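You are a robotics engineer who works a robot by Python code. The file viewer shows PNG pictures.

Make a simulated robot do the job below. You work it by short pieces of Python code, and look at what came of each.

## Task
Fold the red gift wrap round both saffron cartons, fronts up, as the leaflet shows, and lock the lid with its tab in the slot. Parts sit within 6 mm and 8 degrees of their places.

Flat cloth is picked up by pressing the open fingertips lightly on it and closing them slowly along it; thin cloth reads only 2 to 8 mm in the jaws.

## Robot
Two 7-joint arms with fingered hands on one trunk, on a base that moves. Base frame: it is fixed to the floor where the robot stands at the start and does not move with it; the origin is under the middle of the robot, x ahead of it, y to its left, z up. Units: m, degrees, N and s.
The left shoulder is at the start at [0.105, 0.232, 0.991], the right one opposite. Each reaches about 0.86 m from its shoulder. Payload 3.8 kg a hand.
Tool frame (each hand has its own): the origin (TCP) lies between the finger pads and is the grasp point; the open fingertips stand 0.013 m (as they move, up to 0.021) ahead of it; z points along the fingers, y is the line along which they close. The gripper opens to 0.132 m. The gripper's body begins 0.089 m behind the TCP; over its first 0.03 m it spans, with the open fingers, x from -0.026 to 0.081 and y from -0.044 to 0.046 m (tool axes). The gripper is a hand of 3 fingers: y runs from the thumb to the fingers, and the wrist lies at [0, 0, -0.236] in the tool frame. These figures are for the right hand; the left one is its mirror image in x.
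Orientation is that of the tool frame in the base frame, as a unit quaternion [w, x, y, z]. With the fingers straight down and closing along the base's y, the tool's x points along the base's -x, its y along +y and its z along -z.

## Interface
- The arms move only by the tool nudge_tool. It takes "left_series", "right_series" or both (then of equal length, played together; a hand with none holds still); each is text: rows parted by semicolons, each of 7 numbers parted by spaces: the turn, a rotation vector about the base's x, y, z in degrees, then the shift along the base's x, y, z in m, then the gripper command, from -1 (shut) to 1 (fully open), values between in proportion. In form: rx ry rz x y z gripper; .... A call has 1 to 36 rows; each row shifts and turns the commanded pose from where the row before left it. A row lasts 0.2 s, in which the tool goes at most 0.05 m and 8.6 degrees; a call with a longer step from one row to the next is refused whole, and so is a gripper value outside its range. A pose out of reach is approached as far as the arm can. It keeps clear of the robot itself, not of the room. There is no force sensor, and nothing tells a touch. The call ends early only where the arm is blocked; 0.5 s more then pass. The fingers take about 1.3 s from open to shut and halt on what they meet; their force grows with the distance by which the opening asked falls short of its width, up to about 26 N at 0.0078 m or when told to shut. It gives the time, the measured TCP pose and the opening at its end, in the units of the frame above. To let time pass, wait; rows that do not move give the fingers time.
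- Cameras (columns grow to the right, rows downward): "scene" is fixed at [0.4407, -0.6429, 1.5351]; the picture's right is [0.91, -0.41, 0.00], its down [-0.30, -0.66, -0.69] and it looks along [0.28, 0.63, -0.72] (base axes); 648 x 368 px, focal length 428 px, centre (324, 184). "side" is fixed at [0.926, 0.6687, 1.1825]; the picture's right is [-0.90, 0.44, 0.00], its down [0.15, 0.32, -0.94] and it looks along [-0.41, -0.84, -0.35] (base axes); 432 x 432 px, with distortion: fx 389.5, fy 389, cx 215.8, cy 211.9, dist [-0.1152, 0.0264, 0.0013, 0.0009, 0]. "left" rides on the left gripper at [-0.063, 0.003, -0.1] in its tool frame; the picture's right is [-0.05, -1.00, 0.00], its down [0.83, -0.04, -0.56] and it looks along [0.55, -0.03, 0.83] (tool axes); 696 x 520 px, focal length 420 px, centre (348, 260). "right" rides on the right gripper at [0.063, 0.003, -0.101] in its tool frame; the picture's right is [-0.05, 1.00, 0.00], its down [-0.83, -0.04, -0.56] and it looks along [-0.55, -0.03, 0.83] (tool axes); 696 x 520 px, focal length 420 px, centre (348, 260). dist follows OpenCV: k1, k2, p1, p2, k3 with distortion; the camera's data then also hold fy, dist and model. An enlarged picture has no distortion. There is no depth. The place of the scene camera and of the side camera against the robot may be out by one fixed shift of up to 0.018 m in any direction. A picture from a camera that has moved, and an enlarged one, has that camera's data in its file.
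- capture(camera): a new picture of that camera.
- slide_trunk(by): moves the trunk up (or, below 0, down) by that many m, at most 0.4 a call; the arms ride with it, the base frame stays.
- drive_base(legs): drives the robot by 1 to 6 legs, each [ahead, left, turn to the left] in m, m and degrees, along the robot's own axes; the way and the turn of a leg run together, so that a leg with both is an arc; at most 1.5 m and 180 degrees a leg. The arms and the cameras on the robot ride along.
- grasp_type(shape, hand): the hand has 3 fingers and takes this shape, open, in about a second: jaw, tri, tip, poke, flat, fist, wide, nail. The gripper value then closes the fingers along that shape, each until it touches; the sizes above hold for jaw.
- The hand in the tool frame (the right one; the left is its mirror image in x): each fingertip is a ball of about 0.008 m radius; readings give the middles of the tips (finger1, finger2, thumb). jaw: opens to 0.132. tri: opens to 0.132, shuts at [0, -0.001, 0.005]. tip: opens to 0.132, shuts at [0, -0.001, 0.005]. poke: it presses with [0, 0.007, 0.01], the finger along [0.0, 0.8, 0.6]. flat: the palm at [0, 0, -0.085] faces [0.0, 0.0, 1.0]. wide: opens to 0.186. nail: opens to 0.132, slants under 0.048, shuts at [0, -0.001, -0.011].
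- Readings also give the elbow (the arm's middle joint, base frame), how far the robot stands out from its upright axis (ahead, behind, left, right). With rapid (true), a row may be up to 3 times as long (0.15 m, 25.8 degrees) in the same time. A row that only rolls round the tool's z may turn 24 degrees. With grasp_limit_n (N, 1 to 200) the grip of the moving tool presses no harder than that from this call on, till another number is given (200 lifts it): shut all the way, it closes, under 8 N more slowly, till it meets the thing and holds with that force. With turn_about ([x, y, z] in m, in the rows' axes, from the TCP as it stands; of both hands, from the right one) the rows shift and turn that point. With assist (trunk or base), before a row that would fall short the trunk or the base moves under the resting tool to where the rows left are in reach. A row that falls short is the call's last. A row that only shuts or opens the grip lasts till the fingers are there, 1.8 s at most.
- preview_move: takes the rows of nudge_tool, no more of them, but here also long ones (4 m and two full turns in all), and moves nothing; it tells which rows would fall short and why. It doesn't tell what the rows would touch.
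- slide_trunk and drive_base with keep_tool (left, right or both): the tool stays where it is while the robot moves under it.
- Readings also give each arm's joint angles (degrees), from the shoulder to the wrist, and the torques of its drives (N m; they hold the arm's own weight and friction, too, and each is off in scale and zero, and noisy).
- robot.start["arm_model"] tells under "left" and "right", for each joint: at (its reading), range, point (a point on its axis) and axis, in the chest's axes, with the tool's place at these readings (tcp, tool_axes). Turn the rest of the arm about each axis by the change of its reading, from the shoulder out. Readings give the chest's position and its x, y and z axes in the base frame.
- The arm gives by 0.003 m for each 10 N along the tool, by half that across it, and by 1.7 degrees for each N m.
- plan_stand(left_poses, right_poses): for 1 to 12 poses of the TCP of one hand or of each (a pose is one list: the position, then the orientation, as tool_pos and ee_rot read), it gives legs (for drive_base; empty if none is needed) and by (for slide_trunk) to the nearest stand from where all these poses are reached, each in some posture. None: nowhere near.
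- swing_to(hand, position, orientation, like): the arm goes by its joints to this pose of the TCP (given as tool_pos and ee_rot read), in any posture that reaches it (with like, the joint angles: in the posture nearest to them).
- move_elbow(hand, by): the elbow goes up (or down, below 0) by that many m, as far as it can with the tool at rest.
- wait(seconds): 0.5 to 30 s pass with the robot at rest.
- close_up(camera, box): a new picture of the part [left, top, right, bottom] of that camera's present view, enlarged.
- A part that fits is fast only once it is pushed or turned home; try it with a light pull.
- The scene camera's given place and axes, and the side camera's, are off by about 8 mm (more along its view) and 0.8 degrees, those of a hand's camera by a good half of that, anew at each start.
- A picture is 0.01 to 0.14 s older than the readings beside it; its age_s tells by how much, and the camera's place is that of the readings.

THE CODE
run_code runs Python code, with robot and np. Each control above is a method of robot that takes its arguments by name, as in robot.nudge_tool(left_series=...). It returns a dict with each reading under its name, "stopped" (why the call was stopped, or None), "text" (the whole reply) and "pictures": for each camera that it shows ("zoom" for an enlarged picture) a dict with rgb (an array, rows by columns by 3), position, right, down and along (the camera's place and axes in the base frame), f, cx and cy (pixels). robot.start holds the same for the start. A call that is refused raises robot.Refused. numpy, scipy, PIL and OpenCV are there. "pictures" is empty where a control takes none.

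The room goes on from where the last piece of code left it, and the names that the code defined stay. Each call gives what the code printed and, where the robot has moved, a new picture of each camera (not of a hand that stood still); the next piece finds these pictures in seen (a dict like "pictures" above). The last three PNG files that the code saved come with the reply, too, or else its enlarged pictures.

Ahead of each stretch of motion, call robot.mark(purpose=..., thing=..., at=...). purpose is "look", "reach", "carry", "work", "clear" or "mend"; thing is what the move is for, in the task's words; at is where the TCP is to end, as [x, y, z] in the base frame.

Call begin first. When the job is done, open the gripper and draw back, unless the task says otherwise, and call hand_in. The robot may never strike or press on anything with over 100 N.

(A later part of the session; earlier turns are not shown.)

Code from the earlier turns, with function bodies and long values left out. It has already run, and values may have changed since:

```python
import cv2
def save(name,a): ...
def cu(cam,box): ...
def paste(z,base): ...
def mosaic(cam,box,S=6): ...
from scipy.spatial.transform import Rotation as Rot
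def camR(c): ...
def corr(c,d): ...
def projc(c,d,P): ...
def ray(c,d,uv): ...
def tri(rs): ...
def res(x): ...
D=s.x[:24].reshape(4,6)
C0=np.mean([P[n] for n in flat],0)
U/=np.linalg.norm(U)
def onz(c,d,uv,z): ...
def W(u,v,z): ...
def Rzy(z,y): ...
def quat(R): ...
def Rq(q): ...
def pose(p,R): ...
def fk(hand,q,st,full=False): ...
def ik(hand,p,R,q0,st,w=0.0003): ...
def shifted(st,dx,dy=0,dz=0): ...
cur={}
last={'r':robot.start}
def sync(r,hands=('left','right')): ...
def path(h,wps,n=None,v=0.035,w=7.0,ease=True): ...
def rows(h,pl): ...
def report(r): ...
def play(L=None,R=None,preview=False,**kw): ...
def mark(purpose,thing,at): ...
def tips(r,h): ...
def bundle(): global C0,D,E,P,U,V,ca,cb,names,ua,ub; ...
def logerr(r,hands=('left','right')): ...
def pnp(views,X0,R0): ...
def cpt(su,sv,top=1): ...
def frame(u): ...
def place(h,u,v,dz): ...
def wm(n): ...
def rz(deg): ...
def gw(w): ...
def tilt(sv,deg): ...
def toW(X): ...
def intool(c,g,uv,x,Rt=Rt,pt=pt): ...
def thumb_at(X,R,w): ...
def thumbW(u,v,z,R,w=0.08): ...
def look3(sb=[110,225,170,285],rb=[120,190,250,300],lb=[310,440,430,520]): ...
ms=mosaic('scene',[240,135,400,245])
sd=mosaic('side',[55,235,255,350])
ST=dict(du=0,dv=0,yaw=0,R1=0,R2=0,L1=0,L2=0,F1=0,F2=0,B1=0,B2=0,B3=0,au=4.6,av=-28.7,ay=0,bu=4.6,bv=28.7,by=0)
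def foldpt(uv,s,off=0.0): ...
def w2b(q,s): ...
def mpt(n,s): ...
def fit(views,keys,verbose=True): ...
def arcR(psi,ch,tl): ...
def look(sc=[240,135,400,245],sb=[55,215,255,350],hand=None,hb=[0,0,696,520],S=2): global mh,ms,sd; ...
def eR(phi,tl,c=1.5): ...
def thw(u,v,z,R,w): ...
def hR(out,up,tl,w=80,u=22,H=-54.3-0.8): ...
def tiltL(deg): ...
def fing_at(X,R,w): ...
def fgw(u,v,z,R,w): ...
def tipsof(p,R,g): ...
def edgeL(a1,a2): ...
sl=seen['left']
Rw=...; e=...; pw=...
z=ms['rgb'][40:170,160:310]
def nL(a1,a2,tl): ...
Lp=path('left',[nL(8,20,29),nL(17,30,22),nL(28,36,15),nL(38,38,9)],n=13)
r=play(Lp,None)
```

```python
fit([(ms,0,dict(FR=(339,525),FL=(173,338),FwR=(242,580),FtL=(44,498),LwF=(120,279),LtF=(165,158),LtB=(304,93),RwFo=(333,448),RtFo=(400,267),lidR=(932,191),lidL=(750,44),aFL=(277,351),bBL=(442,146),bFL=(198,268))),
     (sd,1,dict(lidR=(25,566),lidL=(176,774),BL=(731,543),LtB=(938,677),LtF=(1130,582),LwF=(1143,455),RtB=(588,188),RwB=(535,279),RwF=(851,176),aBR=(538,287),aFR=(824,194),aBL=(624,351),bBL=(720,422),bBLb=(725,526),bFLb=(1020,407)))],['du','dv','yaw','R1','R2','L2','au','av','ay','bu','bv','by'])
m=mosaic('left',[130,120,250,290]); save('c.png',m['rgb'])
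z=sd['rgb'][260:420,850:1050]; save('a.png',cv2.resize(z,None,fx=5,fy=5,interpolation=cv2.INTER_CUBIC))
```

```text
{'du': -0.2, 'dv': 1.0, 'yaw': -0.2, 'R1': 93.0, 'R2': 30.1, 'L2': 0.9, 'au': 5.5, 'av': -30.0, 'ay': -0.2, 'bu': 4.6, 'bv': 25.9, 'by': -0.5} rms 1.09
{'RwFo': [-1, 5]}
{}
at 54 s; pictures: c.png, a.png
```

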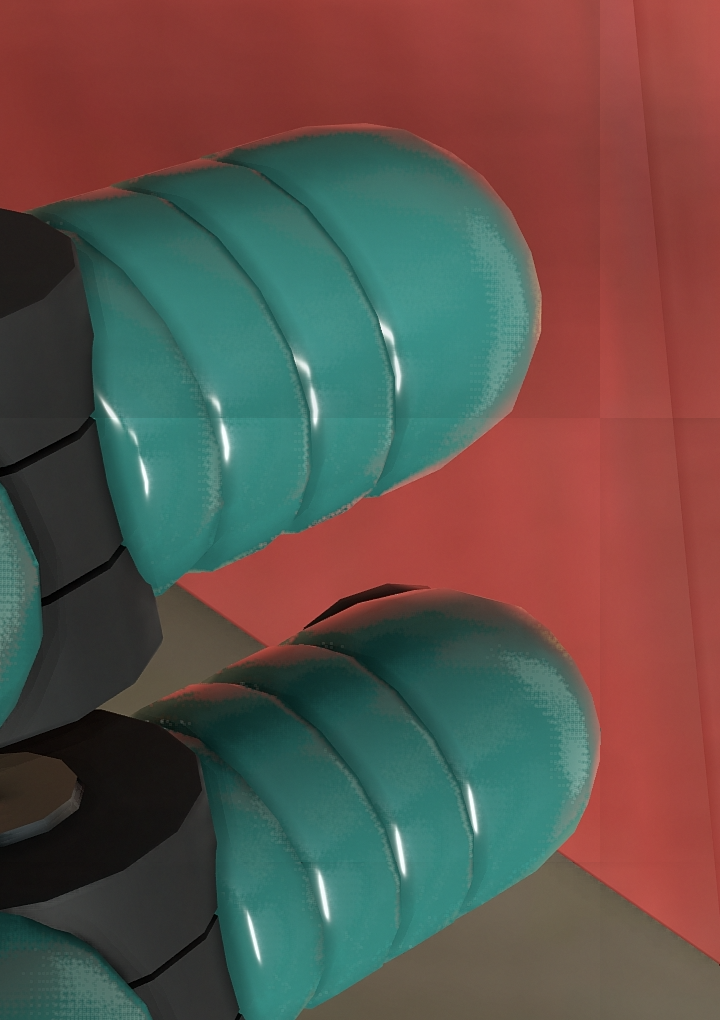

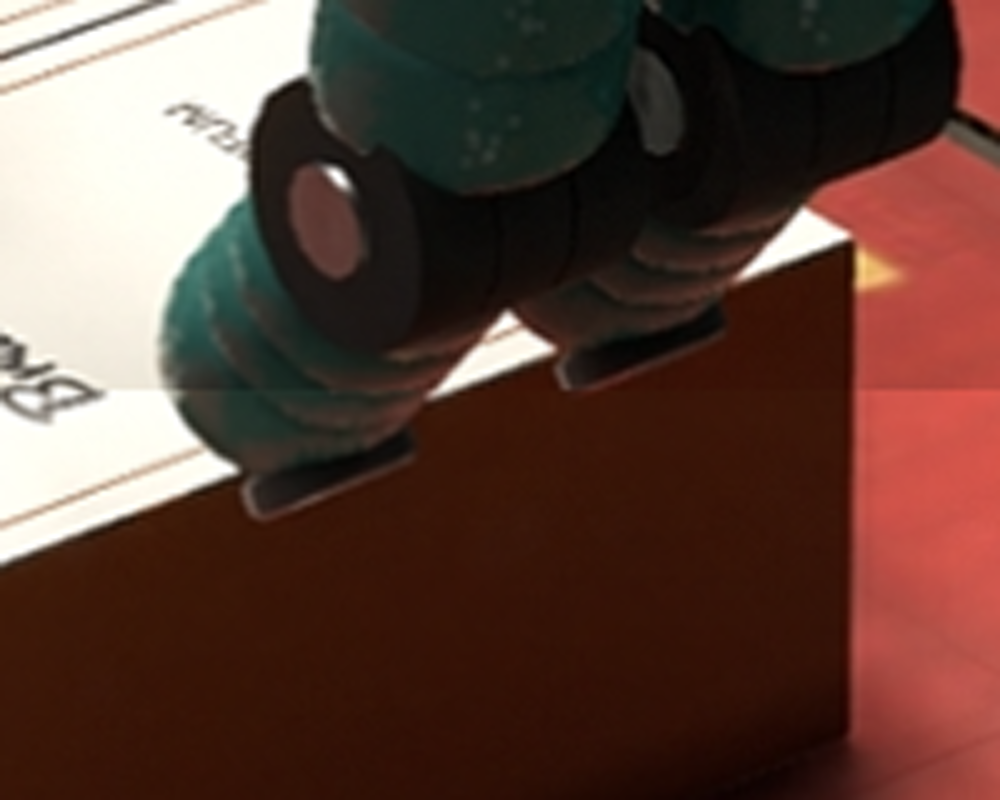

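```python
T_=tiltL(26)
Lp=path('left',[fgw(22,146,50,tiltL(19),70),fgw(22,160,20,tiltL(25),70),fgw(22,161,8.2,T_,70)],n=10)
c0=list(cur['left']); cur['left']=list(Lp[-1]); Lp+=path('left',[fgw(22,151.0,8.2,T_,70)],n=5); cur['left']=c0
mark('mend','left side flap of the gift wrap',Lp[-1][0])
r=play(Lp,None)
print(r['left_fingertips'],toW(tips(r,'left')),r['left_joint torques'])
look()
z=ms['rgb'][40:170,160:310]; save('c.png',cv2.resize(z,None,fx=6,fy=6,interpolation=cv2.INTER_CUBIC))
```

```text
left [0.6744 0.1269 0.8129] err mm [-1.   3.2  0.6] deg [ 0.8  0.2 -0.1] w 0.0719 q [123.3, 86.8, -80.9, 128.0, -74.2, 59.1, -10.5]
right [ 0.6933 -0.0456  0.857 ] err mm [-1.1  0.9  1.7] deg [ 0.2 -0.2 -0.1] w 0.0647 q [89.7, 74.8, -52.5, 107.2, 145.9, -53.7, -70.9]
[[-0.0118, 0.0449, 0.0052], [0.0127, 0.0448, 0.0056], [0.0002, -0.0449, 0.0043]] [[ 33.6 156.3   8.3]
 [  9.1 156.1   7.9]
 [ 21.4  75.5  47.3]] [13.0, 0.86, 7.29, -2.03, -0.06, -0.91, 0.12]
at 57 s; pictures: scene, left, side, a.png, b.png, c.png
```

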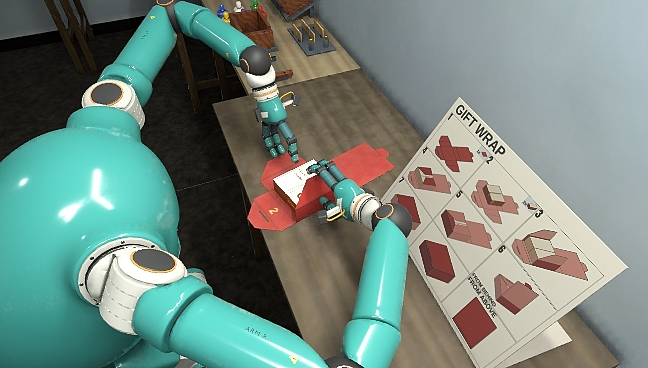

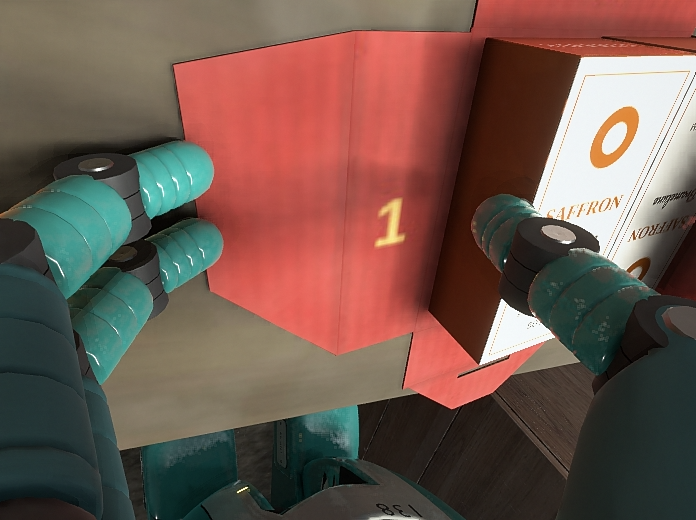

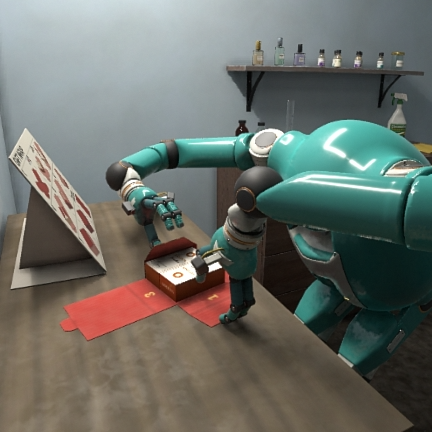

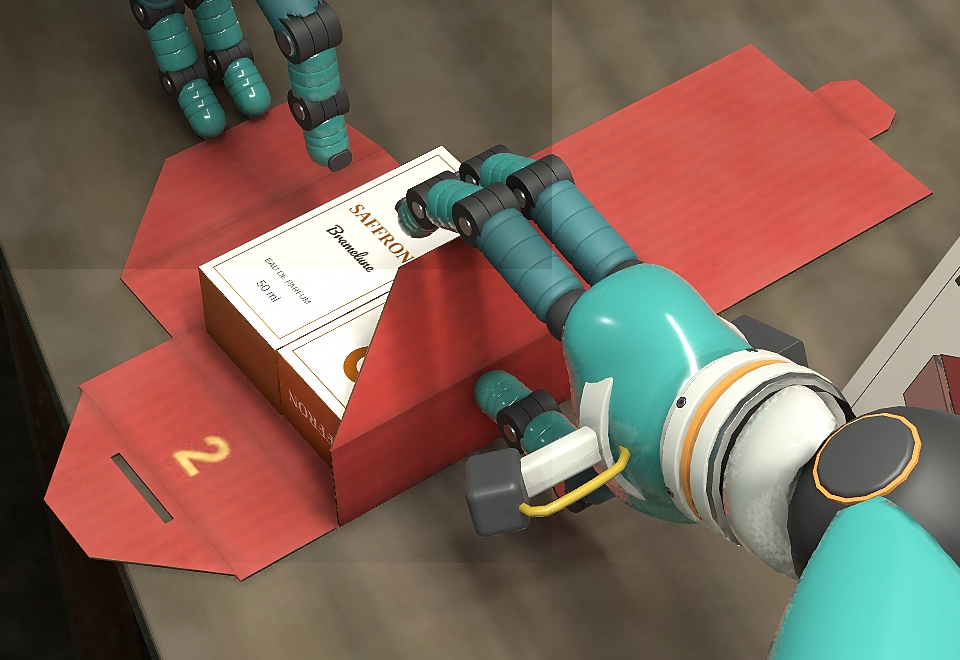

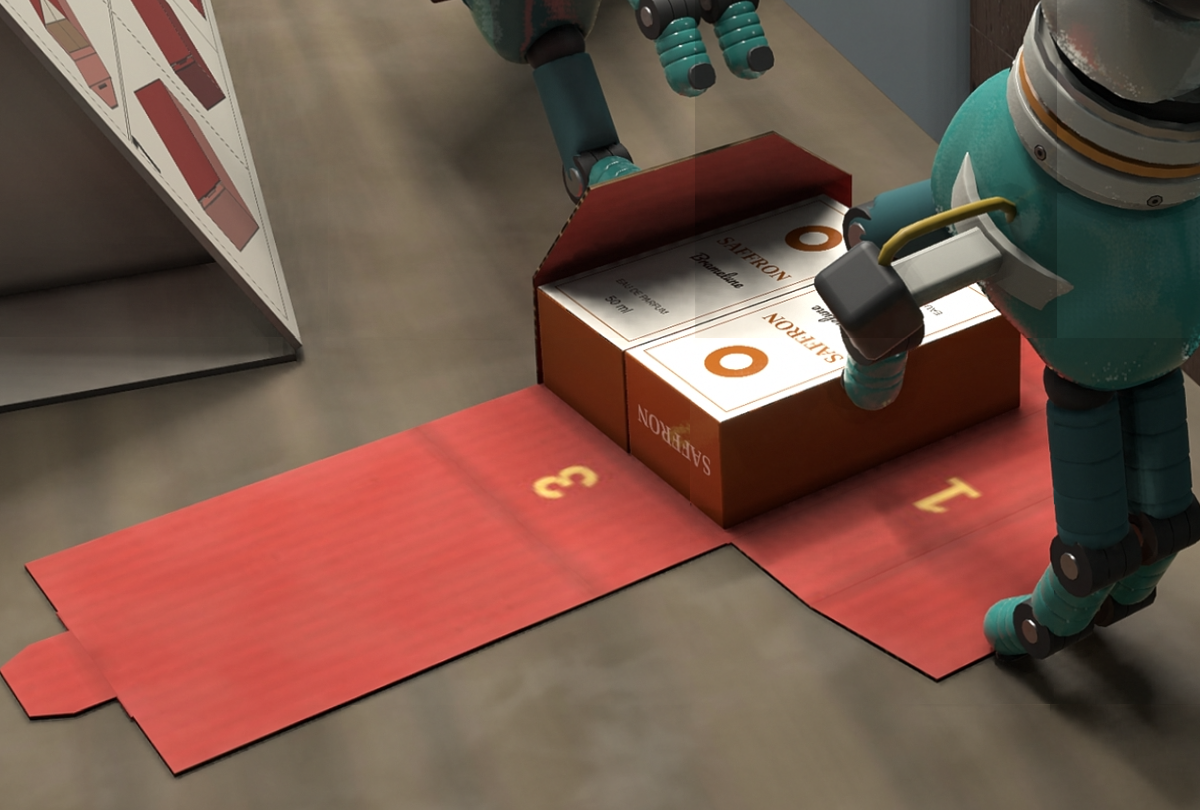

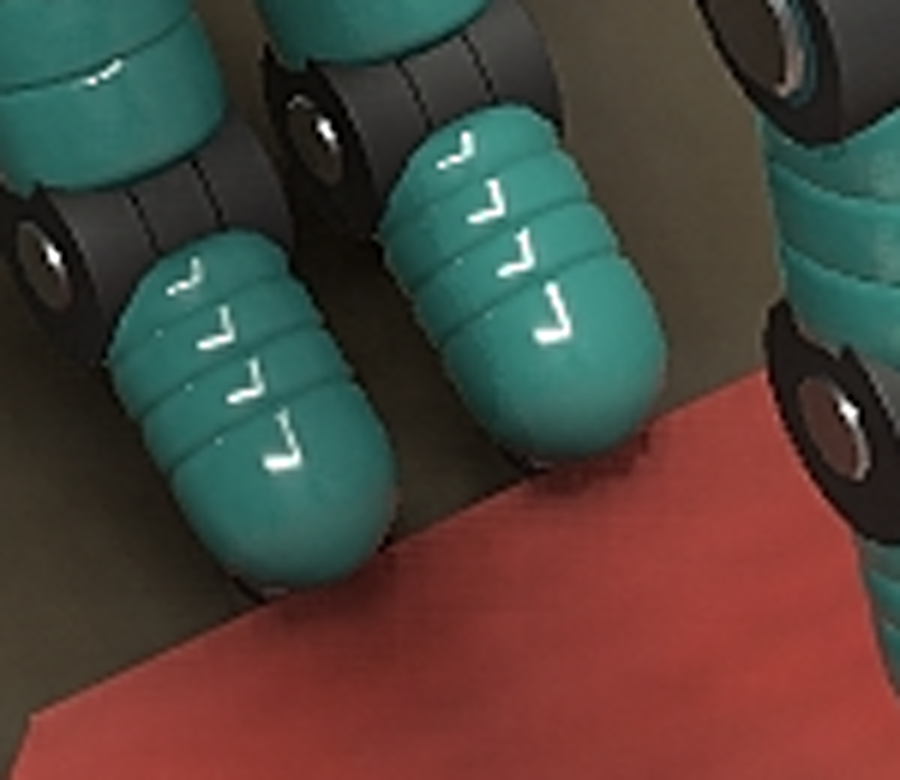

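```python
HL=61.0
def nL(a1,a2,tl=26,off=-1.7):
    v,z=edgeL(a1,a2); return fgw(22,v+off,z+7.65,tiltL(tl),70)
Lp=path('left',[nL(1,3),nL(3,9),nL(4,20,26,-1.5),nL(5,32,26,-1.2),nL(5,46,26,-1.0)],n=15)
mark('work','left side flap of the gift wrap',Lp[-1][0])
r=play(Lp,None)
print(r['left_fingertips'],toW(tips(r,'left')),r['left_joint torques'])
look()
```

```text
left [0.6797 0.1064 0.8555] err mm [0.3 0.3 0.6] deg [ 0.4  0.1 -0.3] w 0.0702 q [127.4, 84.1, -77.3, 125.3, -69.9, 63.8, -8.4]
right [ 0.6935 -0.0457  0.8569] err mm [-0.9  0.8  1.6] deg [ 0.2 -0.2 -0.1] w 0.0646 q [89.7, 74.8, -52.5, 107.2, 145.9, -53.7, -70.9]
[[-0.0125, 0.0422, 0.005], [0.012, 0.0415, 0.0055], [0.0002, -0.0449, 0.0043]] [[ 35.  132.6  52. ]
 [ 10.5 131.9  51.8]
 [ 22.   54.4  90.2]] [13.64, 1.33, 7.18, -2.04, 0.04, -0.32, 0.09]
at 60 s; pictures: scene, left, side, a.png, b.png
```

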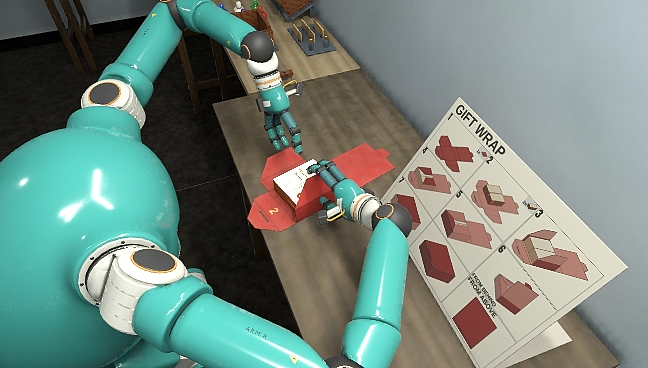

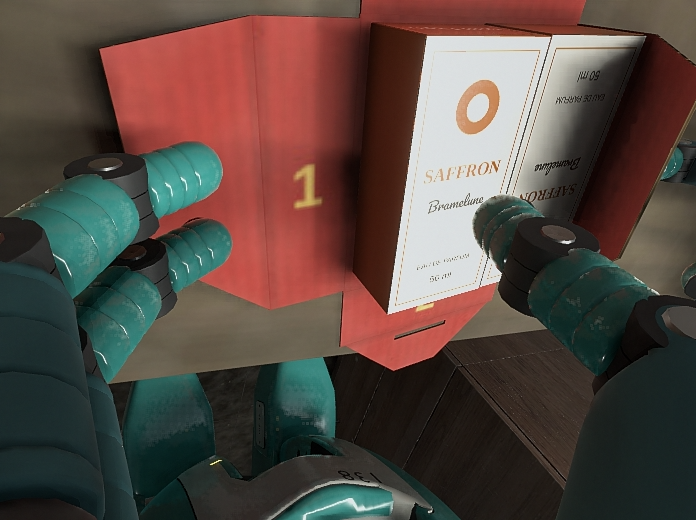

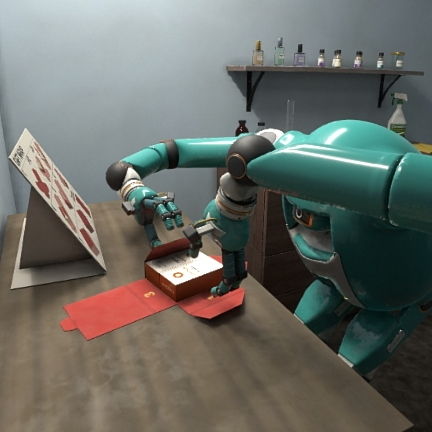

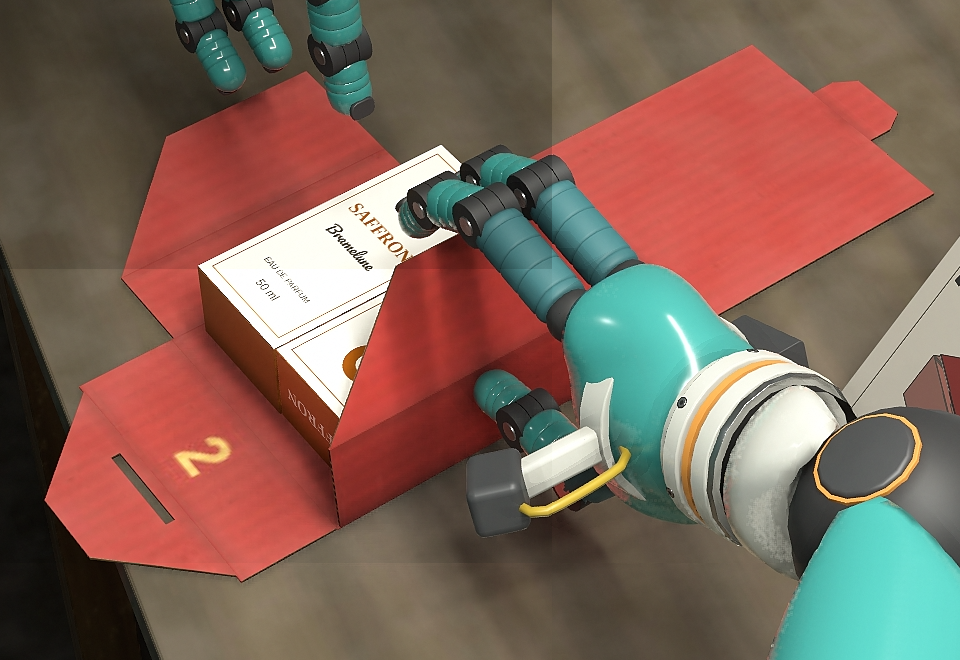

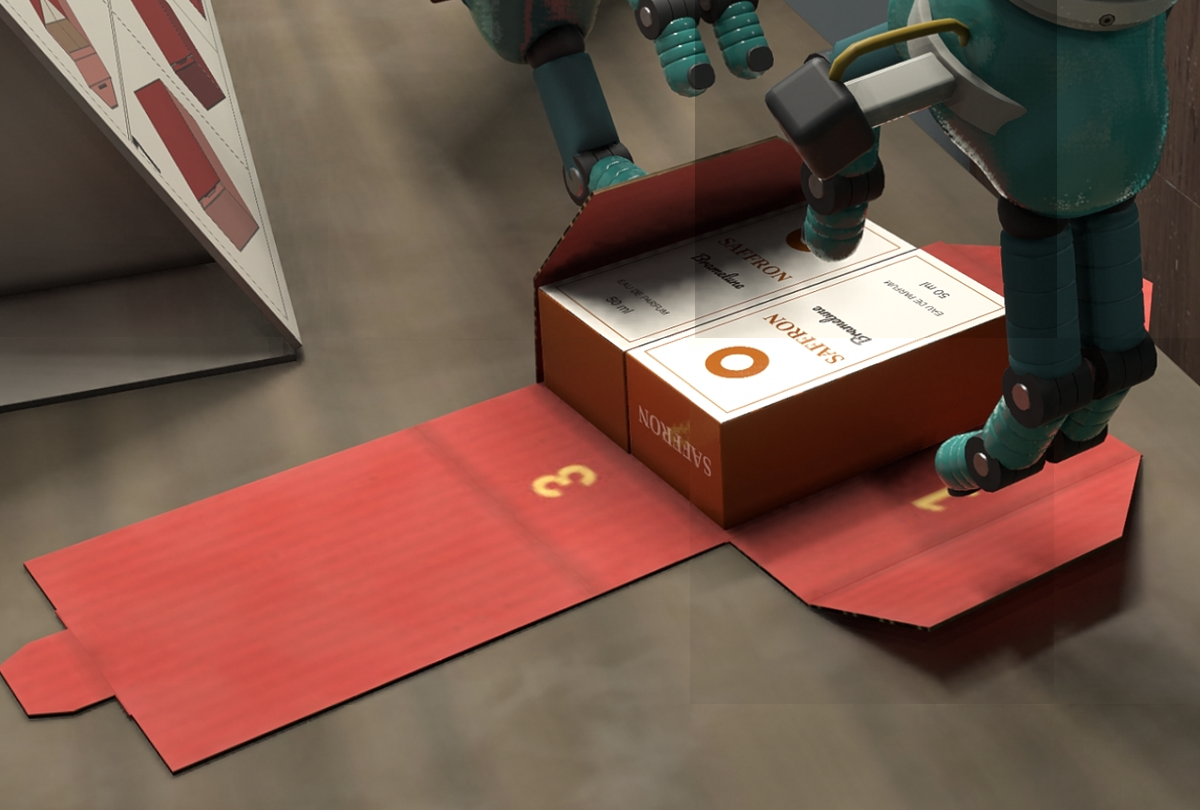

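```python
fit([(ms,0,dict(FR=(339,526),FL=(173,339),FwR=(242,581),FtL=(44,499),LwF=(121,279),LtF=(167,136),LtB=(306,71),RwFo=(330,446),RtFo=(396,266),lidR=(934,193),lidL=(751,45),aFL=(276,350),bBL=(441,145),bFL=(198,267))),
     (sd,1,dict(lidR=(23,564),lidL=(174,772),BL=(729,541),LtB=(930,627),LtF=(1122,537),LwF=(1141,455),RtB=(591,192),RwB=(536,280),aBR=(539,288),aBL=(625,351),bBL=(721,422),bBLb=(726,526)))],['du','dv','yaw','R1','R2','L2','au','av','ay','bu','bv','by'])
HL=60.3+ST['dv']; print(edgeL(0,ST['L2']))
def hL(out,up,tl,w=70,u=22): return fgw(u,HL+out,0.55+up-0.8,tiltL(tl),w)
Lp=path('left',[hL(90,42,31),hL(103,24,37),hL(102,10.4,42)],n=8)
c0=list(cur['left']); cur['left']=list(Lp[-1])
Lp+=path('left',[hL(97,10.4,43),hL(91.5,21,44),hL(84,27,45),hL(73,22,46),hL(60,12.5,47),hL(51,27.3,49,70,20),hL(38.8,40.1,51,70,17),hL(34,43,52,70,15),hL(42.5,31,53,70,12),hL(43.5,19,54,68,10),hL(36,15.5,56,66,8),hL(27.3,23.6,58,65,5),hL(20.2,29.9,60,65,3),hL(11.8,34,62,65,3)],v=0.008,w=3); cur['left']=c0
print(len(Lp)); play(Lp,None,preview=True)
```

```text
{'du': -0.3, 'dv': 0.5, 'yaw': -0.3, 'R1': 95.5, 'R2': 28.8, 'L2': 17.8, 'au': 5.5, 'av': -28.6, 'ay': -0.3, 'bu': 4.5, 'bv': 27.0, 'by': -0.5} rms 1.22
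{'RwFo': [-1, 5], 'bBL': [1, 3]}
{'bBLb': [0, 3]}
(np.float64(150.05591288906004), np.float64(15.919342132184376))
32
every row is in reach
left fingertips at the last pose, as now bent (base frame): [[0.676, 0.083, 0.813], [0.653, 0.078, 0.813], [0.673, 0.041, 0.89]]
at 60 s; pictures: scene, side
```

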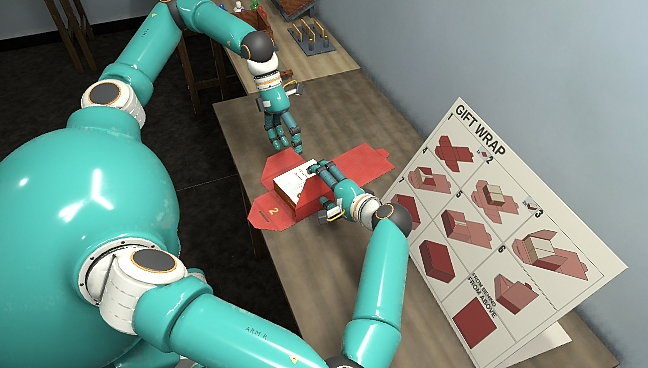

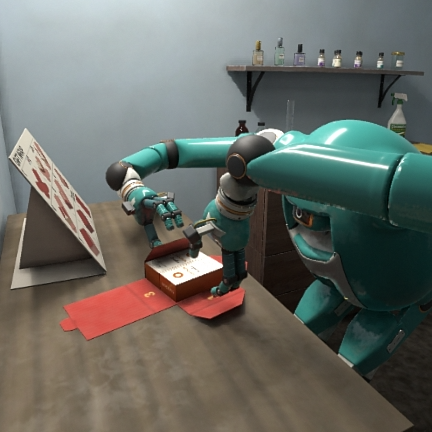

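```python
zs=[toW(tipsof(*x))[0] for x in Lp]; i0=9+int(np.argmin([abs(z[1]-(HL+60))+abs(z[2]-12.3) for z in zs[9:]])); print(i0,zs[i0])
mark('work','left side flap of the gift wrap',Lp[i0][0])
Lrest=Lp[i0+1:]
r=play(Lp[:i0+1],None)
print(r['left_fingertips'],toW(tips(r,'left')),r['left_joint torques'])
look()
```

```text
16 [  9.7 119.1  12.8]
left [0.6769 0.105  0.8289] err mm [-2.8  1.8  0.3] deg [ 0.2  0.  -0.2] w 0.0709 q [112.4, 94.9, -78.6, 130.8, -64.1, 35.3, -27.3]
right [ 0.6936 -0.0456  0.8567] err mm [-0.8  0.9  1.4] deg [ 0.1 -0.1 -0.1] w 0.0646 q [89.3, 74.5, -52.7, 107.0, 145.8, -53.7, -71.3]
[[-0.0118, 0.0432, 0.0046], [0.0124, 0.0428, 0.0046], [0.0002, -0.0449, 0.0043]] [[ 31.2 122.   13.3]
 [  7.  121.8  13.6]
 [ 19.   62.3  78.1]] [11.07, 3.03, 7.77, -1.11, 0.36, -0.82, 0.07]
at 64 s; pictures: scene, left, side, a.png, b.png
```

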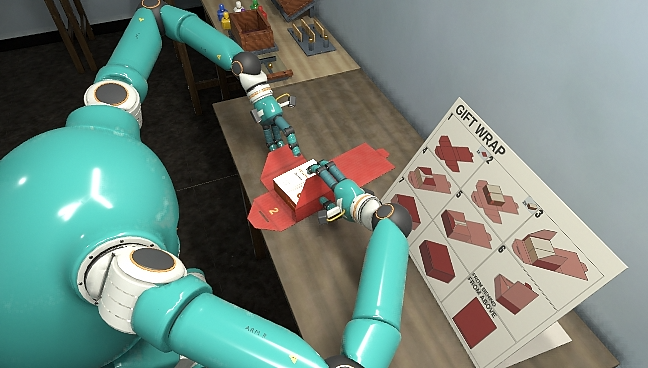

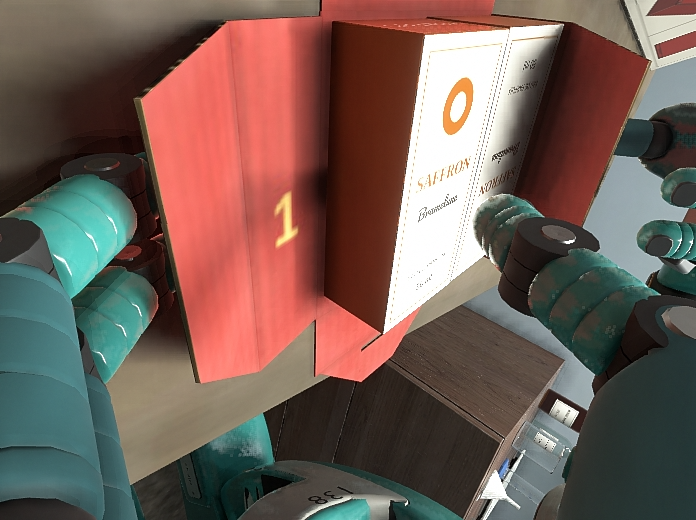

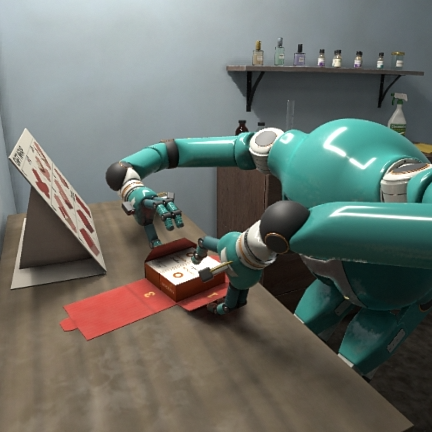

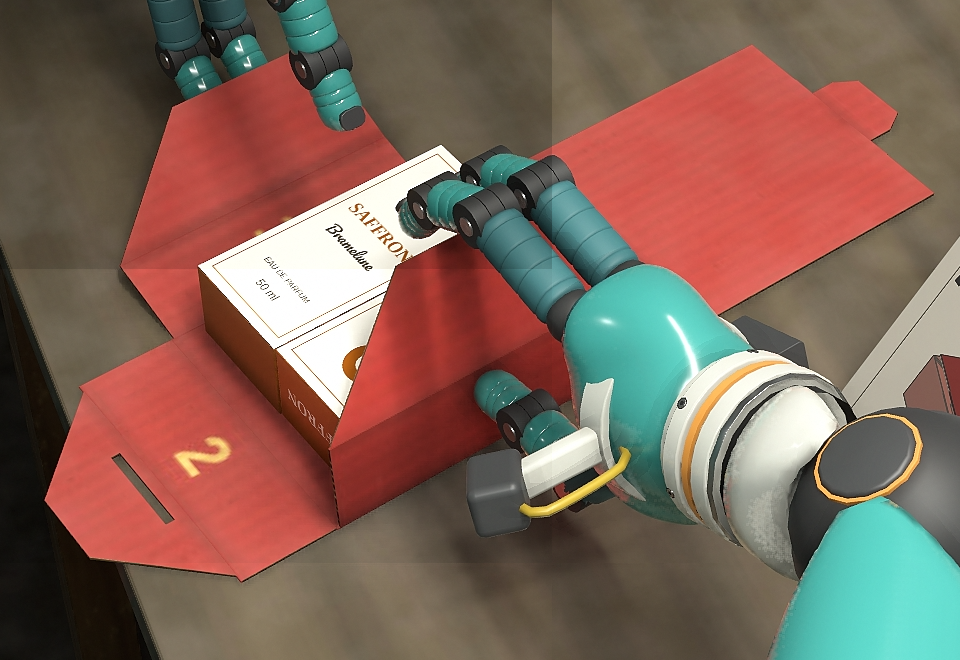

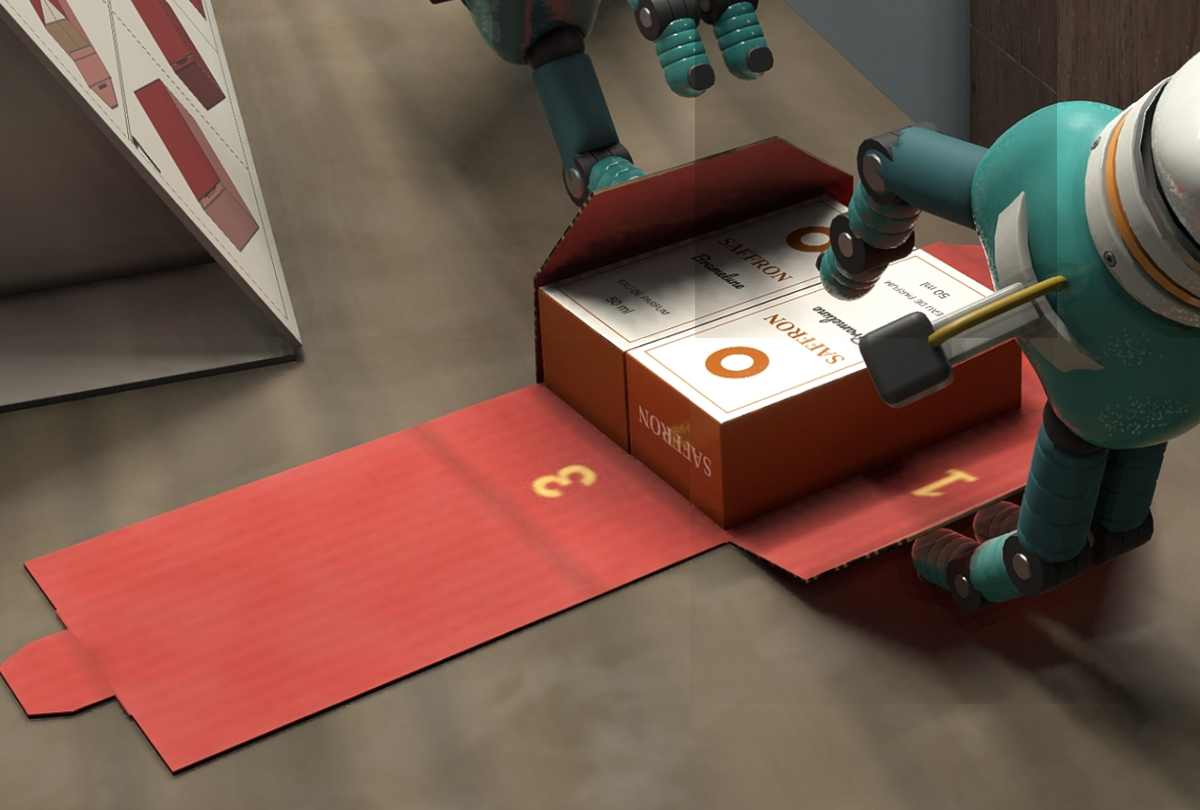

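```python
Lp=path('left',[hL(48,16.5,50,70,18),hL(35.9,23.5,54,68,13),hL(23.6,29.8,58,66,8),hL(11.7,33.1,61,65,4),hL(4.2,34.2,62,65,3)],n=12)
mark('work','left side wall of the gift wrap',Lp[-1][0])
r=play(Lp,None)
print(r['left_fingertips'],toW(tips(r,'left')),r['left_joint torques'],r['right_joint torques'])
look()
```

```text
left [0.6709 0.058  0.8518] err mm [-0.1  1.1 -1. ] deg [ 0.4  0.2 -0.1] w 0.0652 q [106.2, 93.0, -75.9, 134.0, -59.0, 19.3, -33.3]
right [ 0.6935 -0.0454  0.8568] err mm [-0.9  1.1  1.5] deg [ 0.2 -0.2 -0.1] w 0.0647 q [89.3, 74.5, -52.6, 107.1, 145.8, -53.6, -71.3]
[[-0.0122, 0.0399, 0.0055], [0.0118, 0.041, 0.0051], [0.0001, -0.0421, 0.0037]] [[ 15.3  65.7  33.3]
 [ -8.7  66.6  32.5]
 [  3.   28.2 106.3]] [10.9, 3.51, 7.27, -0.68, 0.2, -0.7, 0.09] [11.96, 5.62, 7.12, 1.04, 0.9, 0.55, 0.13]
at 67 s; pictures: scene, left, side, a.png, b.png
```

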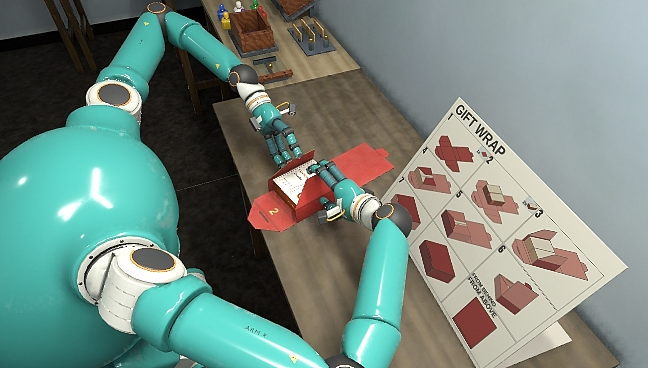

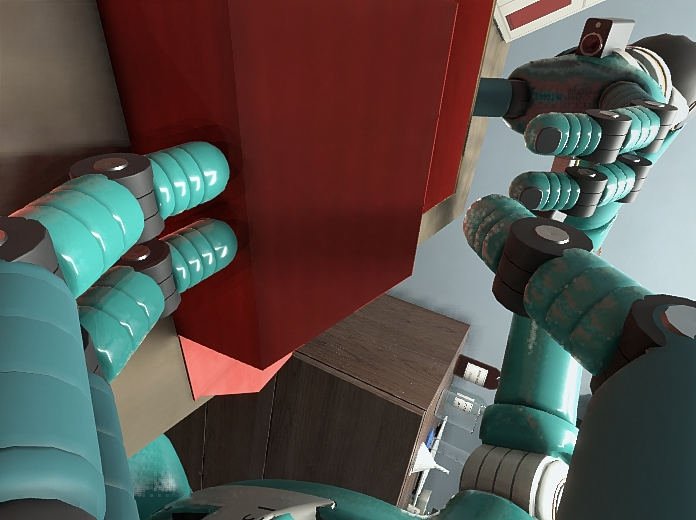

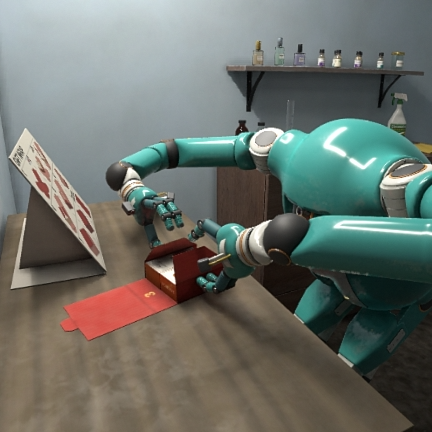

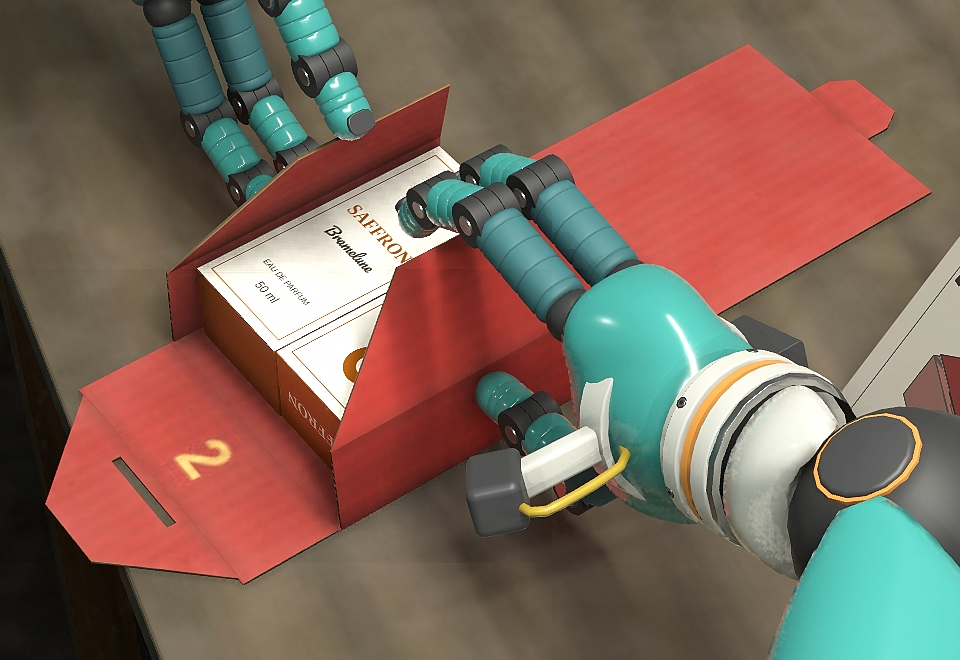

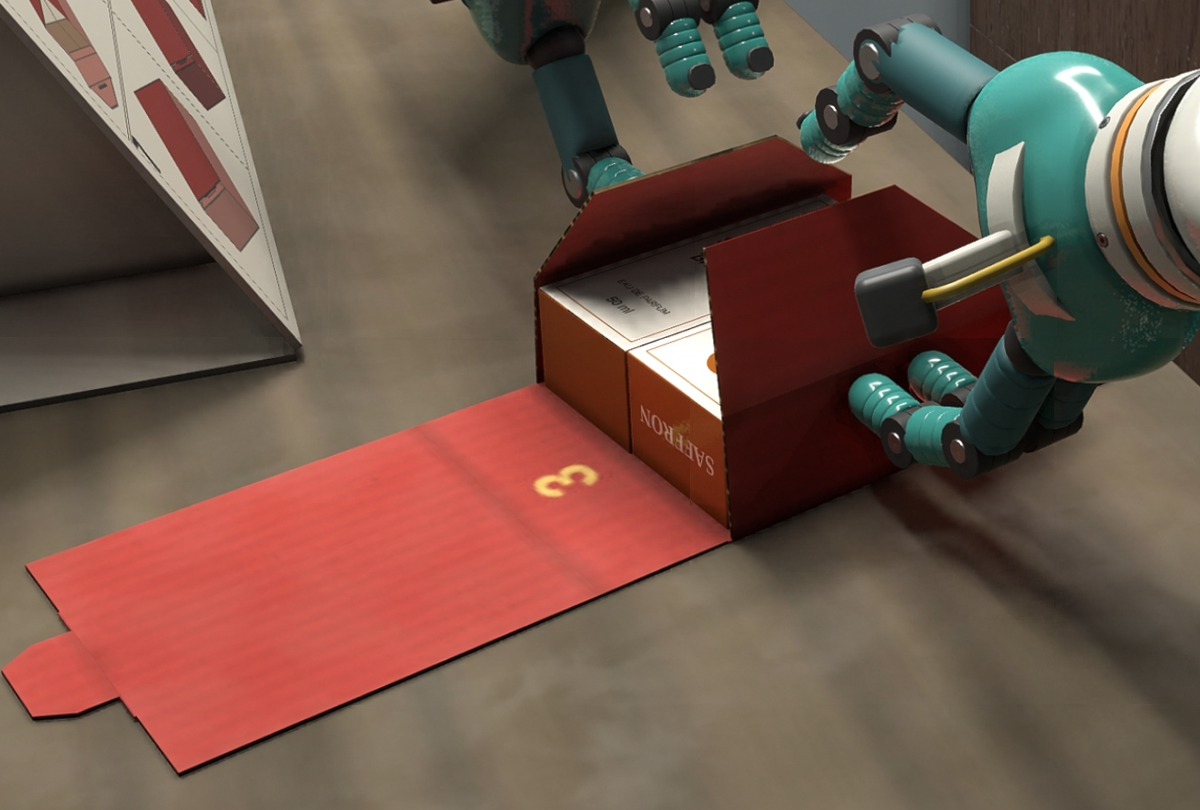

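```python
def tR(u,v,z,tl,w): return thw(u,v,z,tilt(-1,tl),w)
def fL(u,v,z,tl,w): return fgw(u,v,z,tiltL(tl),w)
Rp=path('right',[tR(1,-68,48,66,63),tR(-2,-61,66,61,57),tR(-4,-44,71,52,48),tR(-4,-30,61,43,40),tR(-4,-26,49.3,36,36)],n=16)
Lp=path('left',[fL(15,68,48,62,63),fL(32,62,66,61,57),fL(42,46,71,59,45),fL(43,35,61,57,22),fL(43,33,49.3,56,8)],n=16)
print(np.array([np.r_[toW(tipsof(*a))[[0,1]].ravel(),toW(tipsof(*b))[2]] for a,b in zip(Rp,Lp)]))
play(Lp,Rp,preview=True)
mark('work','side flaps of the gift wrap',Rp[-1][0])
r=play(Lp,Rp)
print(toW(tips(r,'left')),toW(tips(r,'right')),r['left_joint torques'],r['right_joint torques'])
look()
```

```text
[[ -9.4 -35.8 112.6  14.6 -35.8 112.6   4.3  28.  107.4]
 [-10.6 -35.3 119.1  13.4 -35.3 119.1   8.1  30.  111.5]
 [-12.4 -32.4 126.1  11.6 -32.4 126.1  14.2  31.3 117.6]
 [-13.7 -26.6 130.5  10.3 -26.6 130.5  20.9  29.9 123.9]
 [-14.6 -21.1 128.9   9.4 -21.1 128.9  28.1  28.1 129.6]
 [-15.3 -15.3 126.8   8.7 -15.3 126.8  34.4  25.5 129.4]
 [-15.7  -9.4 124.4   8.3  -9.4 124.4  39.8  18.8 126.5]
 [-16.   -4.2 122.    8.   -4.2 122.   42.1  14.6 123.4]
 [-16.1   0.7 118.3   7.9   0.7 118.3  42.5  13.8 118.6]
 [-16.1   5.4 112.3   7.9   5.4 112.3  42.8  13.3 111.5]
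 [-16.    9.4 105.3   8.    9.4 105.3  42.9  13.5 103.2]
 [-16.   12.2  98.6   8.   12.2  98.6  43.   14.3  94.9]
 [-16.   14.5  92.2   8.   14.5  92.2  43.   15.8  86.6]
 [-16.   16.2  85.7   8.   16.2  85.7  43.   17.7  77.8]
 [-16.   16.9  81.4   8.   16.9  81.4  43.   19.2  71.8]
 [-16.   17.   79.9   8.   17.   79.9  43.   19.8  69.8]]
every row is in reach
left fingertips at the last pose, as now bent (base frame): [[0.721, 0.067, 0.807], [0.697, 0.062, 0.807], [0.719, 0.02, 0.875]]
right fingertips at the last pose, as now bent (base frame): [[0.657, 0.032, 0.87], [0.68, 0.038, 0.87], [0.683, -0.03, 0.823]]
left [0.7131 0.0483 0.8471] err mm [-1.4  2.   4.3] deg [ 0.5 -0.  -0.2] w 0.0073 q [113.4, 85.6, -78.7, 124.6, -63.2, 27.8, -27.0]
right [0.675  0.0008 0.8518] err mm [-1.9  1.4  2.3] deg [ 0.2 -0.1  0. ] w 0.0357 q [119.0, 66.1, -69.3, 112.6, 117.1, -62.1, -32.7]
[[53.9 33.4 61.3]
 [29.9 33.9 61.6]
 [41.6 26.1 72.1]] [[-16.8  19.4  82.8]
 [  6.2  18.8  82.6]
 [ -5.5 -26.6  51.4]] [10.6, 2.7, 4.36, -1.18, -0.33, 0.39, 0.1] [12.67, 2.32, 6.01, -0.23, 0.07, 0.31, 0.18]
at 72 s; pictures: scene, right, left, side, a.png, b.png
```

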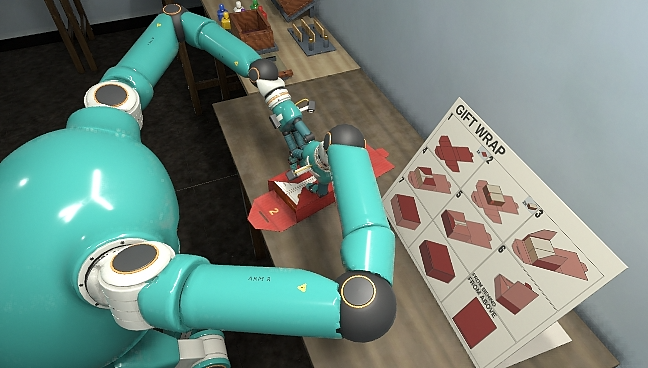

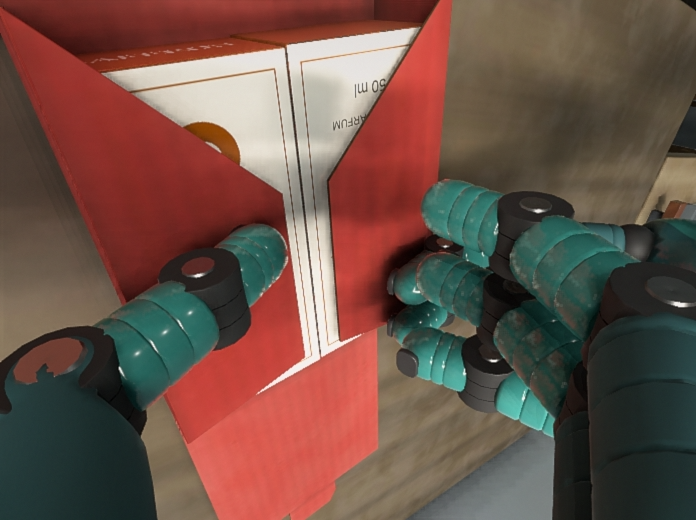

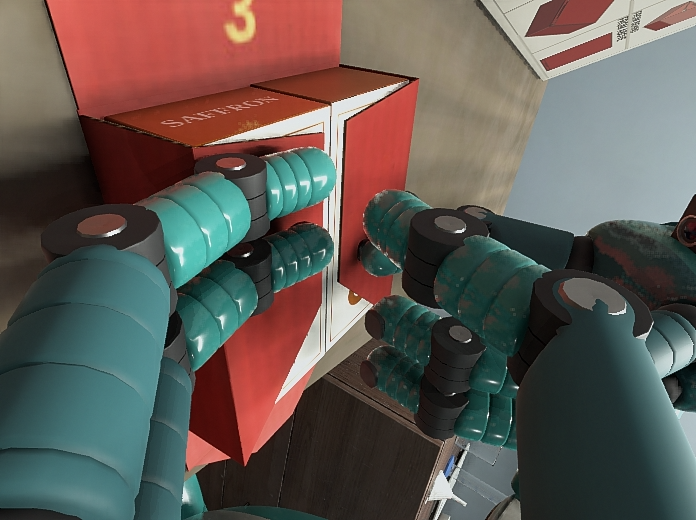

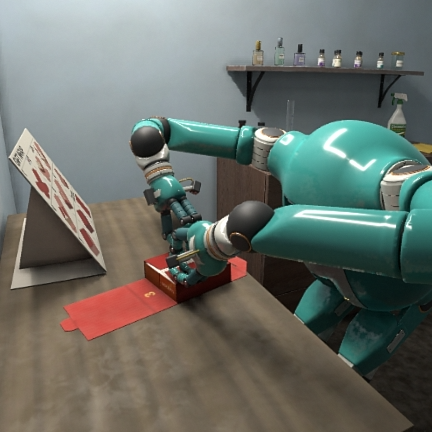

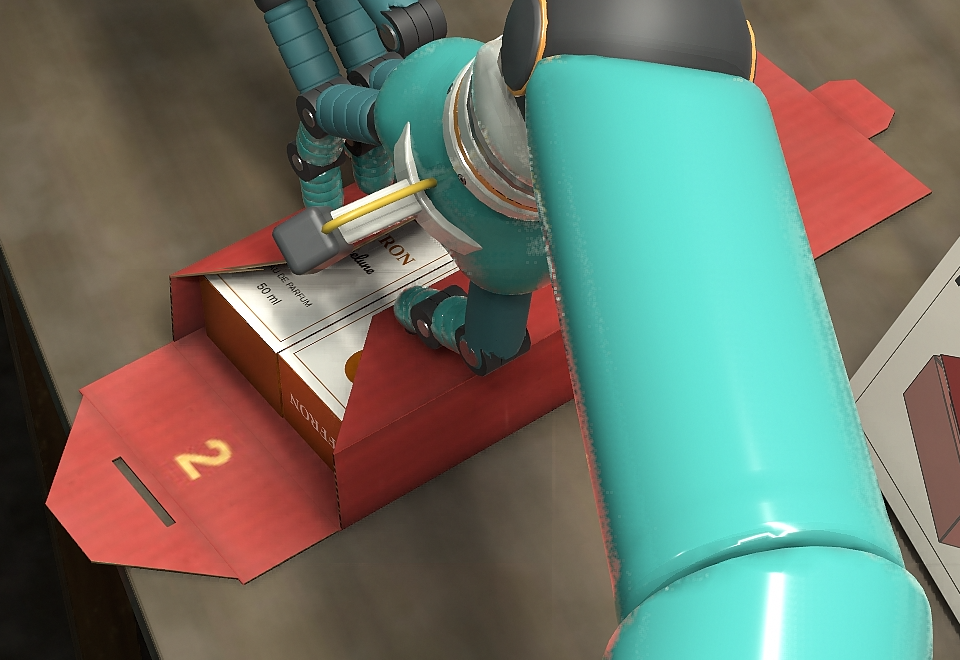

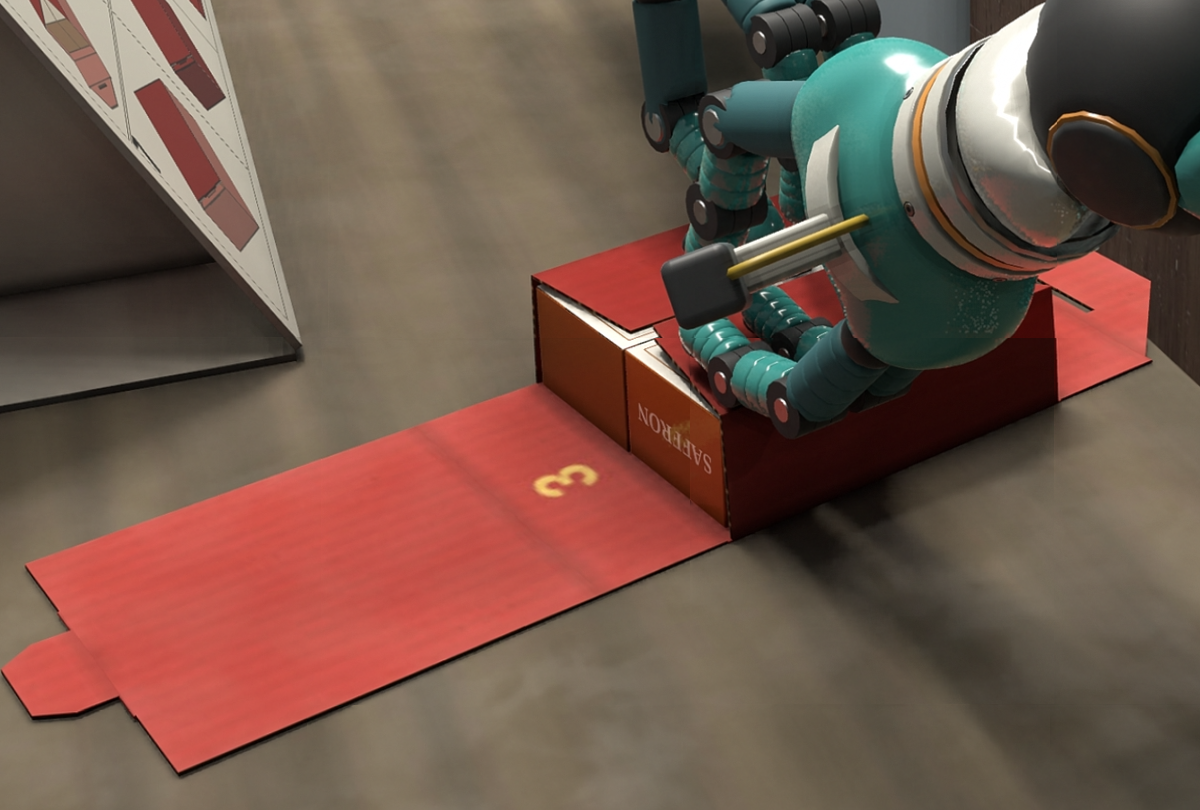

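```python
Rp=path('right',[tR(-4,-26,49.0,18,36),tR(-4,-26,48.4,1,36)],n=9)
Lp=path('left',[fL(43,36,60,54,8)],n=4)
c0=list(cur['left']); cur['left']=list(Lp[-1]); Lp+=[Lp[-1]]*2+path('left',[fL(40,60,75,54,12),fL(15,105,70,54,20)],n=6); cur['left']=c0
mark('work','side flaps of the gift wrap',Rp[-1][0])
r=play(Lp,Rp)
print(toW(tips(r,'left')),toW(tips(r,'right')),r['left_joint torques'],r['right_joint torques'])
look()
for dx in (0,-0.05,-0.08,-0.11):
    s2=shifted(r,dx); print('dx',dx)
    q=np.array(r['left_joint angles'])
    for a in (fL(-175,12,-14,45,25),fL(-87,10,33,55,25),fL(-55,10,55,45,25),fL(200,62,9,26,70),fL(200,30,12,55,70),fL(100,30,140,55,70)):
        q,e,er=ik('left',a[0],a[1],q,s2); print(np.round(q),round(e,4),round(er,1))
```

```text
left [0.6726 0.1058 0.8685] err mm [ 0.5 -0.7  0.3] deg [ 0.2 -0.1 -0. ] w 0.0182 q [110.1, 100.1, -73.3, 132.2, -52.0, 32.8, -36.4]
right [0.6745 0.0082 0.8355] err mm [-0.7  1.3  1.3] deg [ 0.  -0.1  0.1] w 0.0321 q [137.1, 46.1, -82.2, 104.5, 106.8, -85.4, -15.4]
[[ 26.4 103.8  69. ]
 [  2.8 103.1  69.3]
 [ 14.9  83.3 100.9]] [[-16.3  23.3  50.8]
 [  7.4  23.1  50.7]
 [ -4.1 -19.9  52.1]] [10.2, 2.62, 7.33, -2.25, 0.33, -0.45, 0.04] [14.23, 2.99, 6.72, -0.83, 0.17, 0.35, 0.12]
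dx 0
[  64.   15.  -21.  144. -114.  115.   11.] 0.0108 13.8
[  60.    8.   -1.  144. -119.  115.   -8.] 0.0014 1.7
[  74.   19.   -6.  137. -113.  115.    4.] 0.0 0.0
[  94.   31.  -12.   76. -119.  108.  -36.] 0.0 0.0
[  82.   28.    4.   83. -109.   95.  -43.] 0.0 0.0
[  89.   29.    5.  105. -103.  106.  -15.] 0.0 0.0
dx -0.05
[  60.   12.  -16.  144. -125.  115.    0.] 0.0034 4.0
[  63.   14.   -1.  136. -118.  107.  -11.] 0.0 0.0
[  76.   17.   -3.  127. -116.  115.   -6.] 0.0 0.0
[ 102.   28.  -11.   57. -124.  104.  -47.] 0.0 0.0
[  90.   26.    5.   65. -113.   93.  -52.] 0.0 0.0
[  93.   27.    7.   93. -108.  106.  -24.] 0.0 0.0
dx -0.08
[  96.   62.  -60.  144. -117.   56.   30.] 0.0 0.0
[ 92.  71. -52. 131. -97.  42.   5.] 0.0 0.0
[102.  67. -53. 122. -88.  56.   2.] 0.0 0.0
[118.  39. -58.  41. -83.  83. -50.] 0.0 0.0
[102.  45. -41.  53. -70.  69. -58.] 0.0 0.0
[106.  59. -39.  85. -71.  68. -29.] 0.0 0.0
dx -0.11
[ 103.   66.  -68.  139. -113.   48.   26.] 0.0 0.0
[ 98.  72. -59. 125. -91.  38.  -2.] 0.0 0.0
[108.  67. -60. 116. -83.  52.  -5.] 0.0 0.0
[126.  28. -75.  11. -66.  82. -67.] 0.0012 1.6
[121.  29. -58.   2. -53.  81. -84.] 0.0016 2.1
[117.  61. -59.  76. -57.  61. -40.] 0.0 0.0
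at 76 s; pictures: scene, right, left, side, a.png, b.png
```

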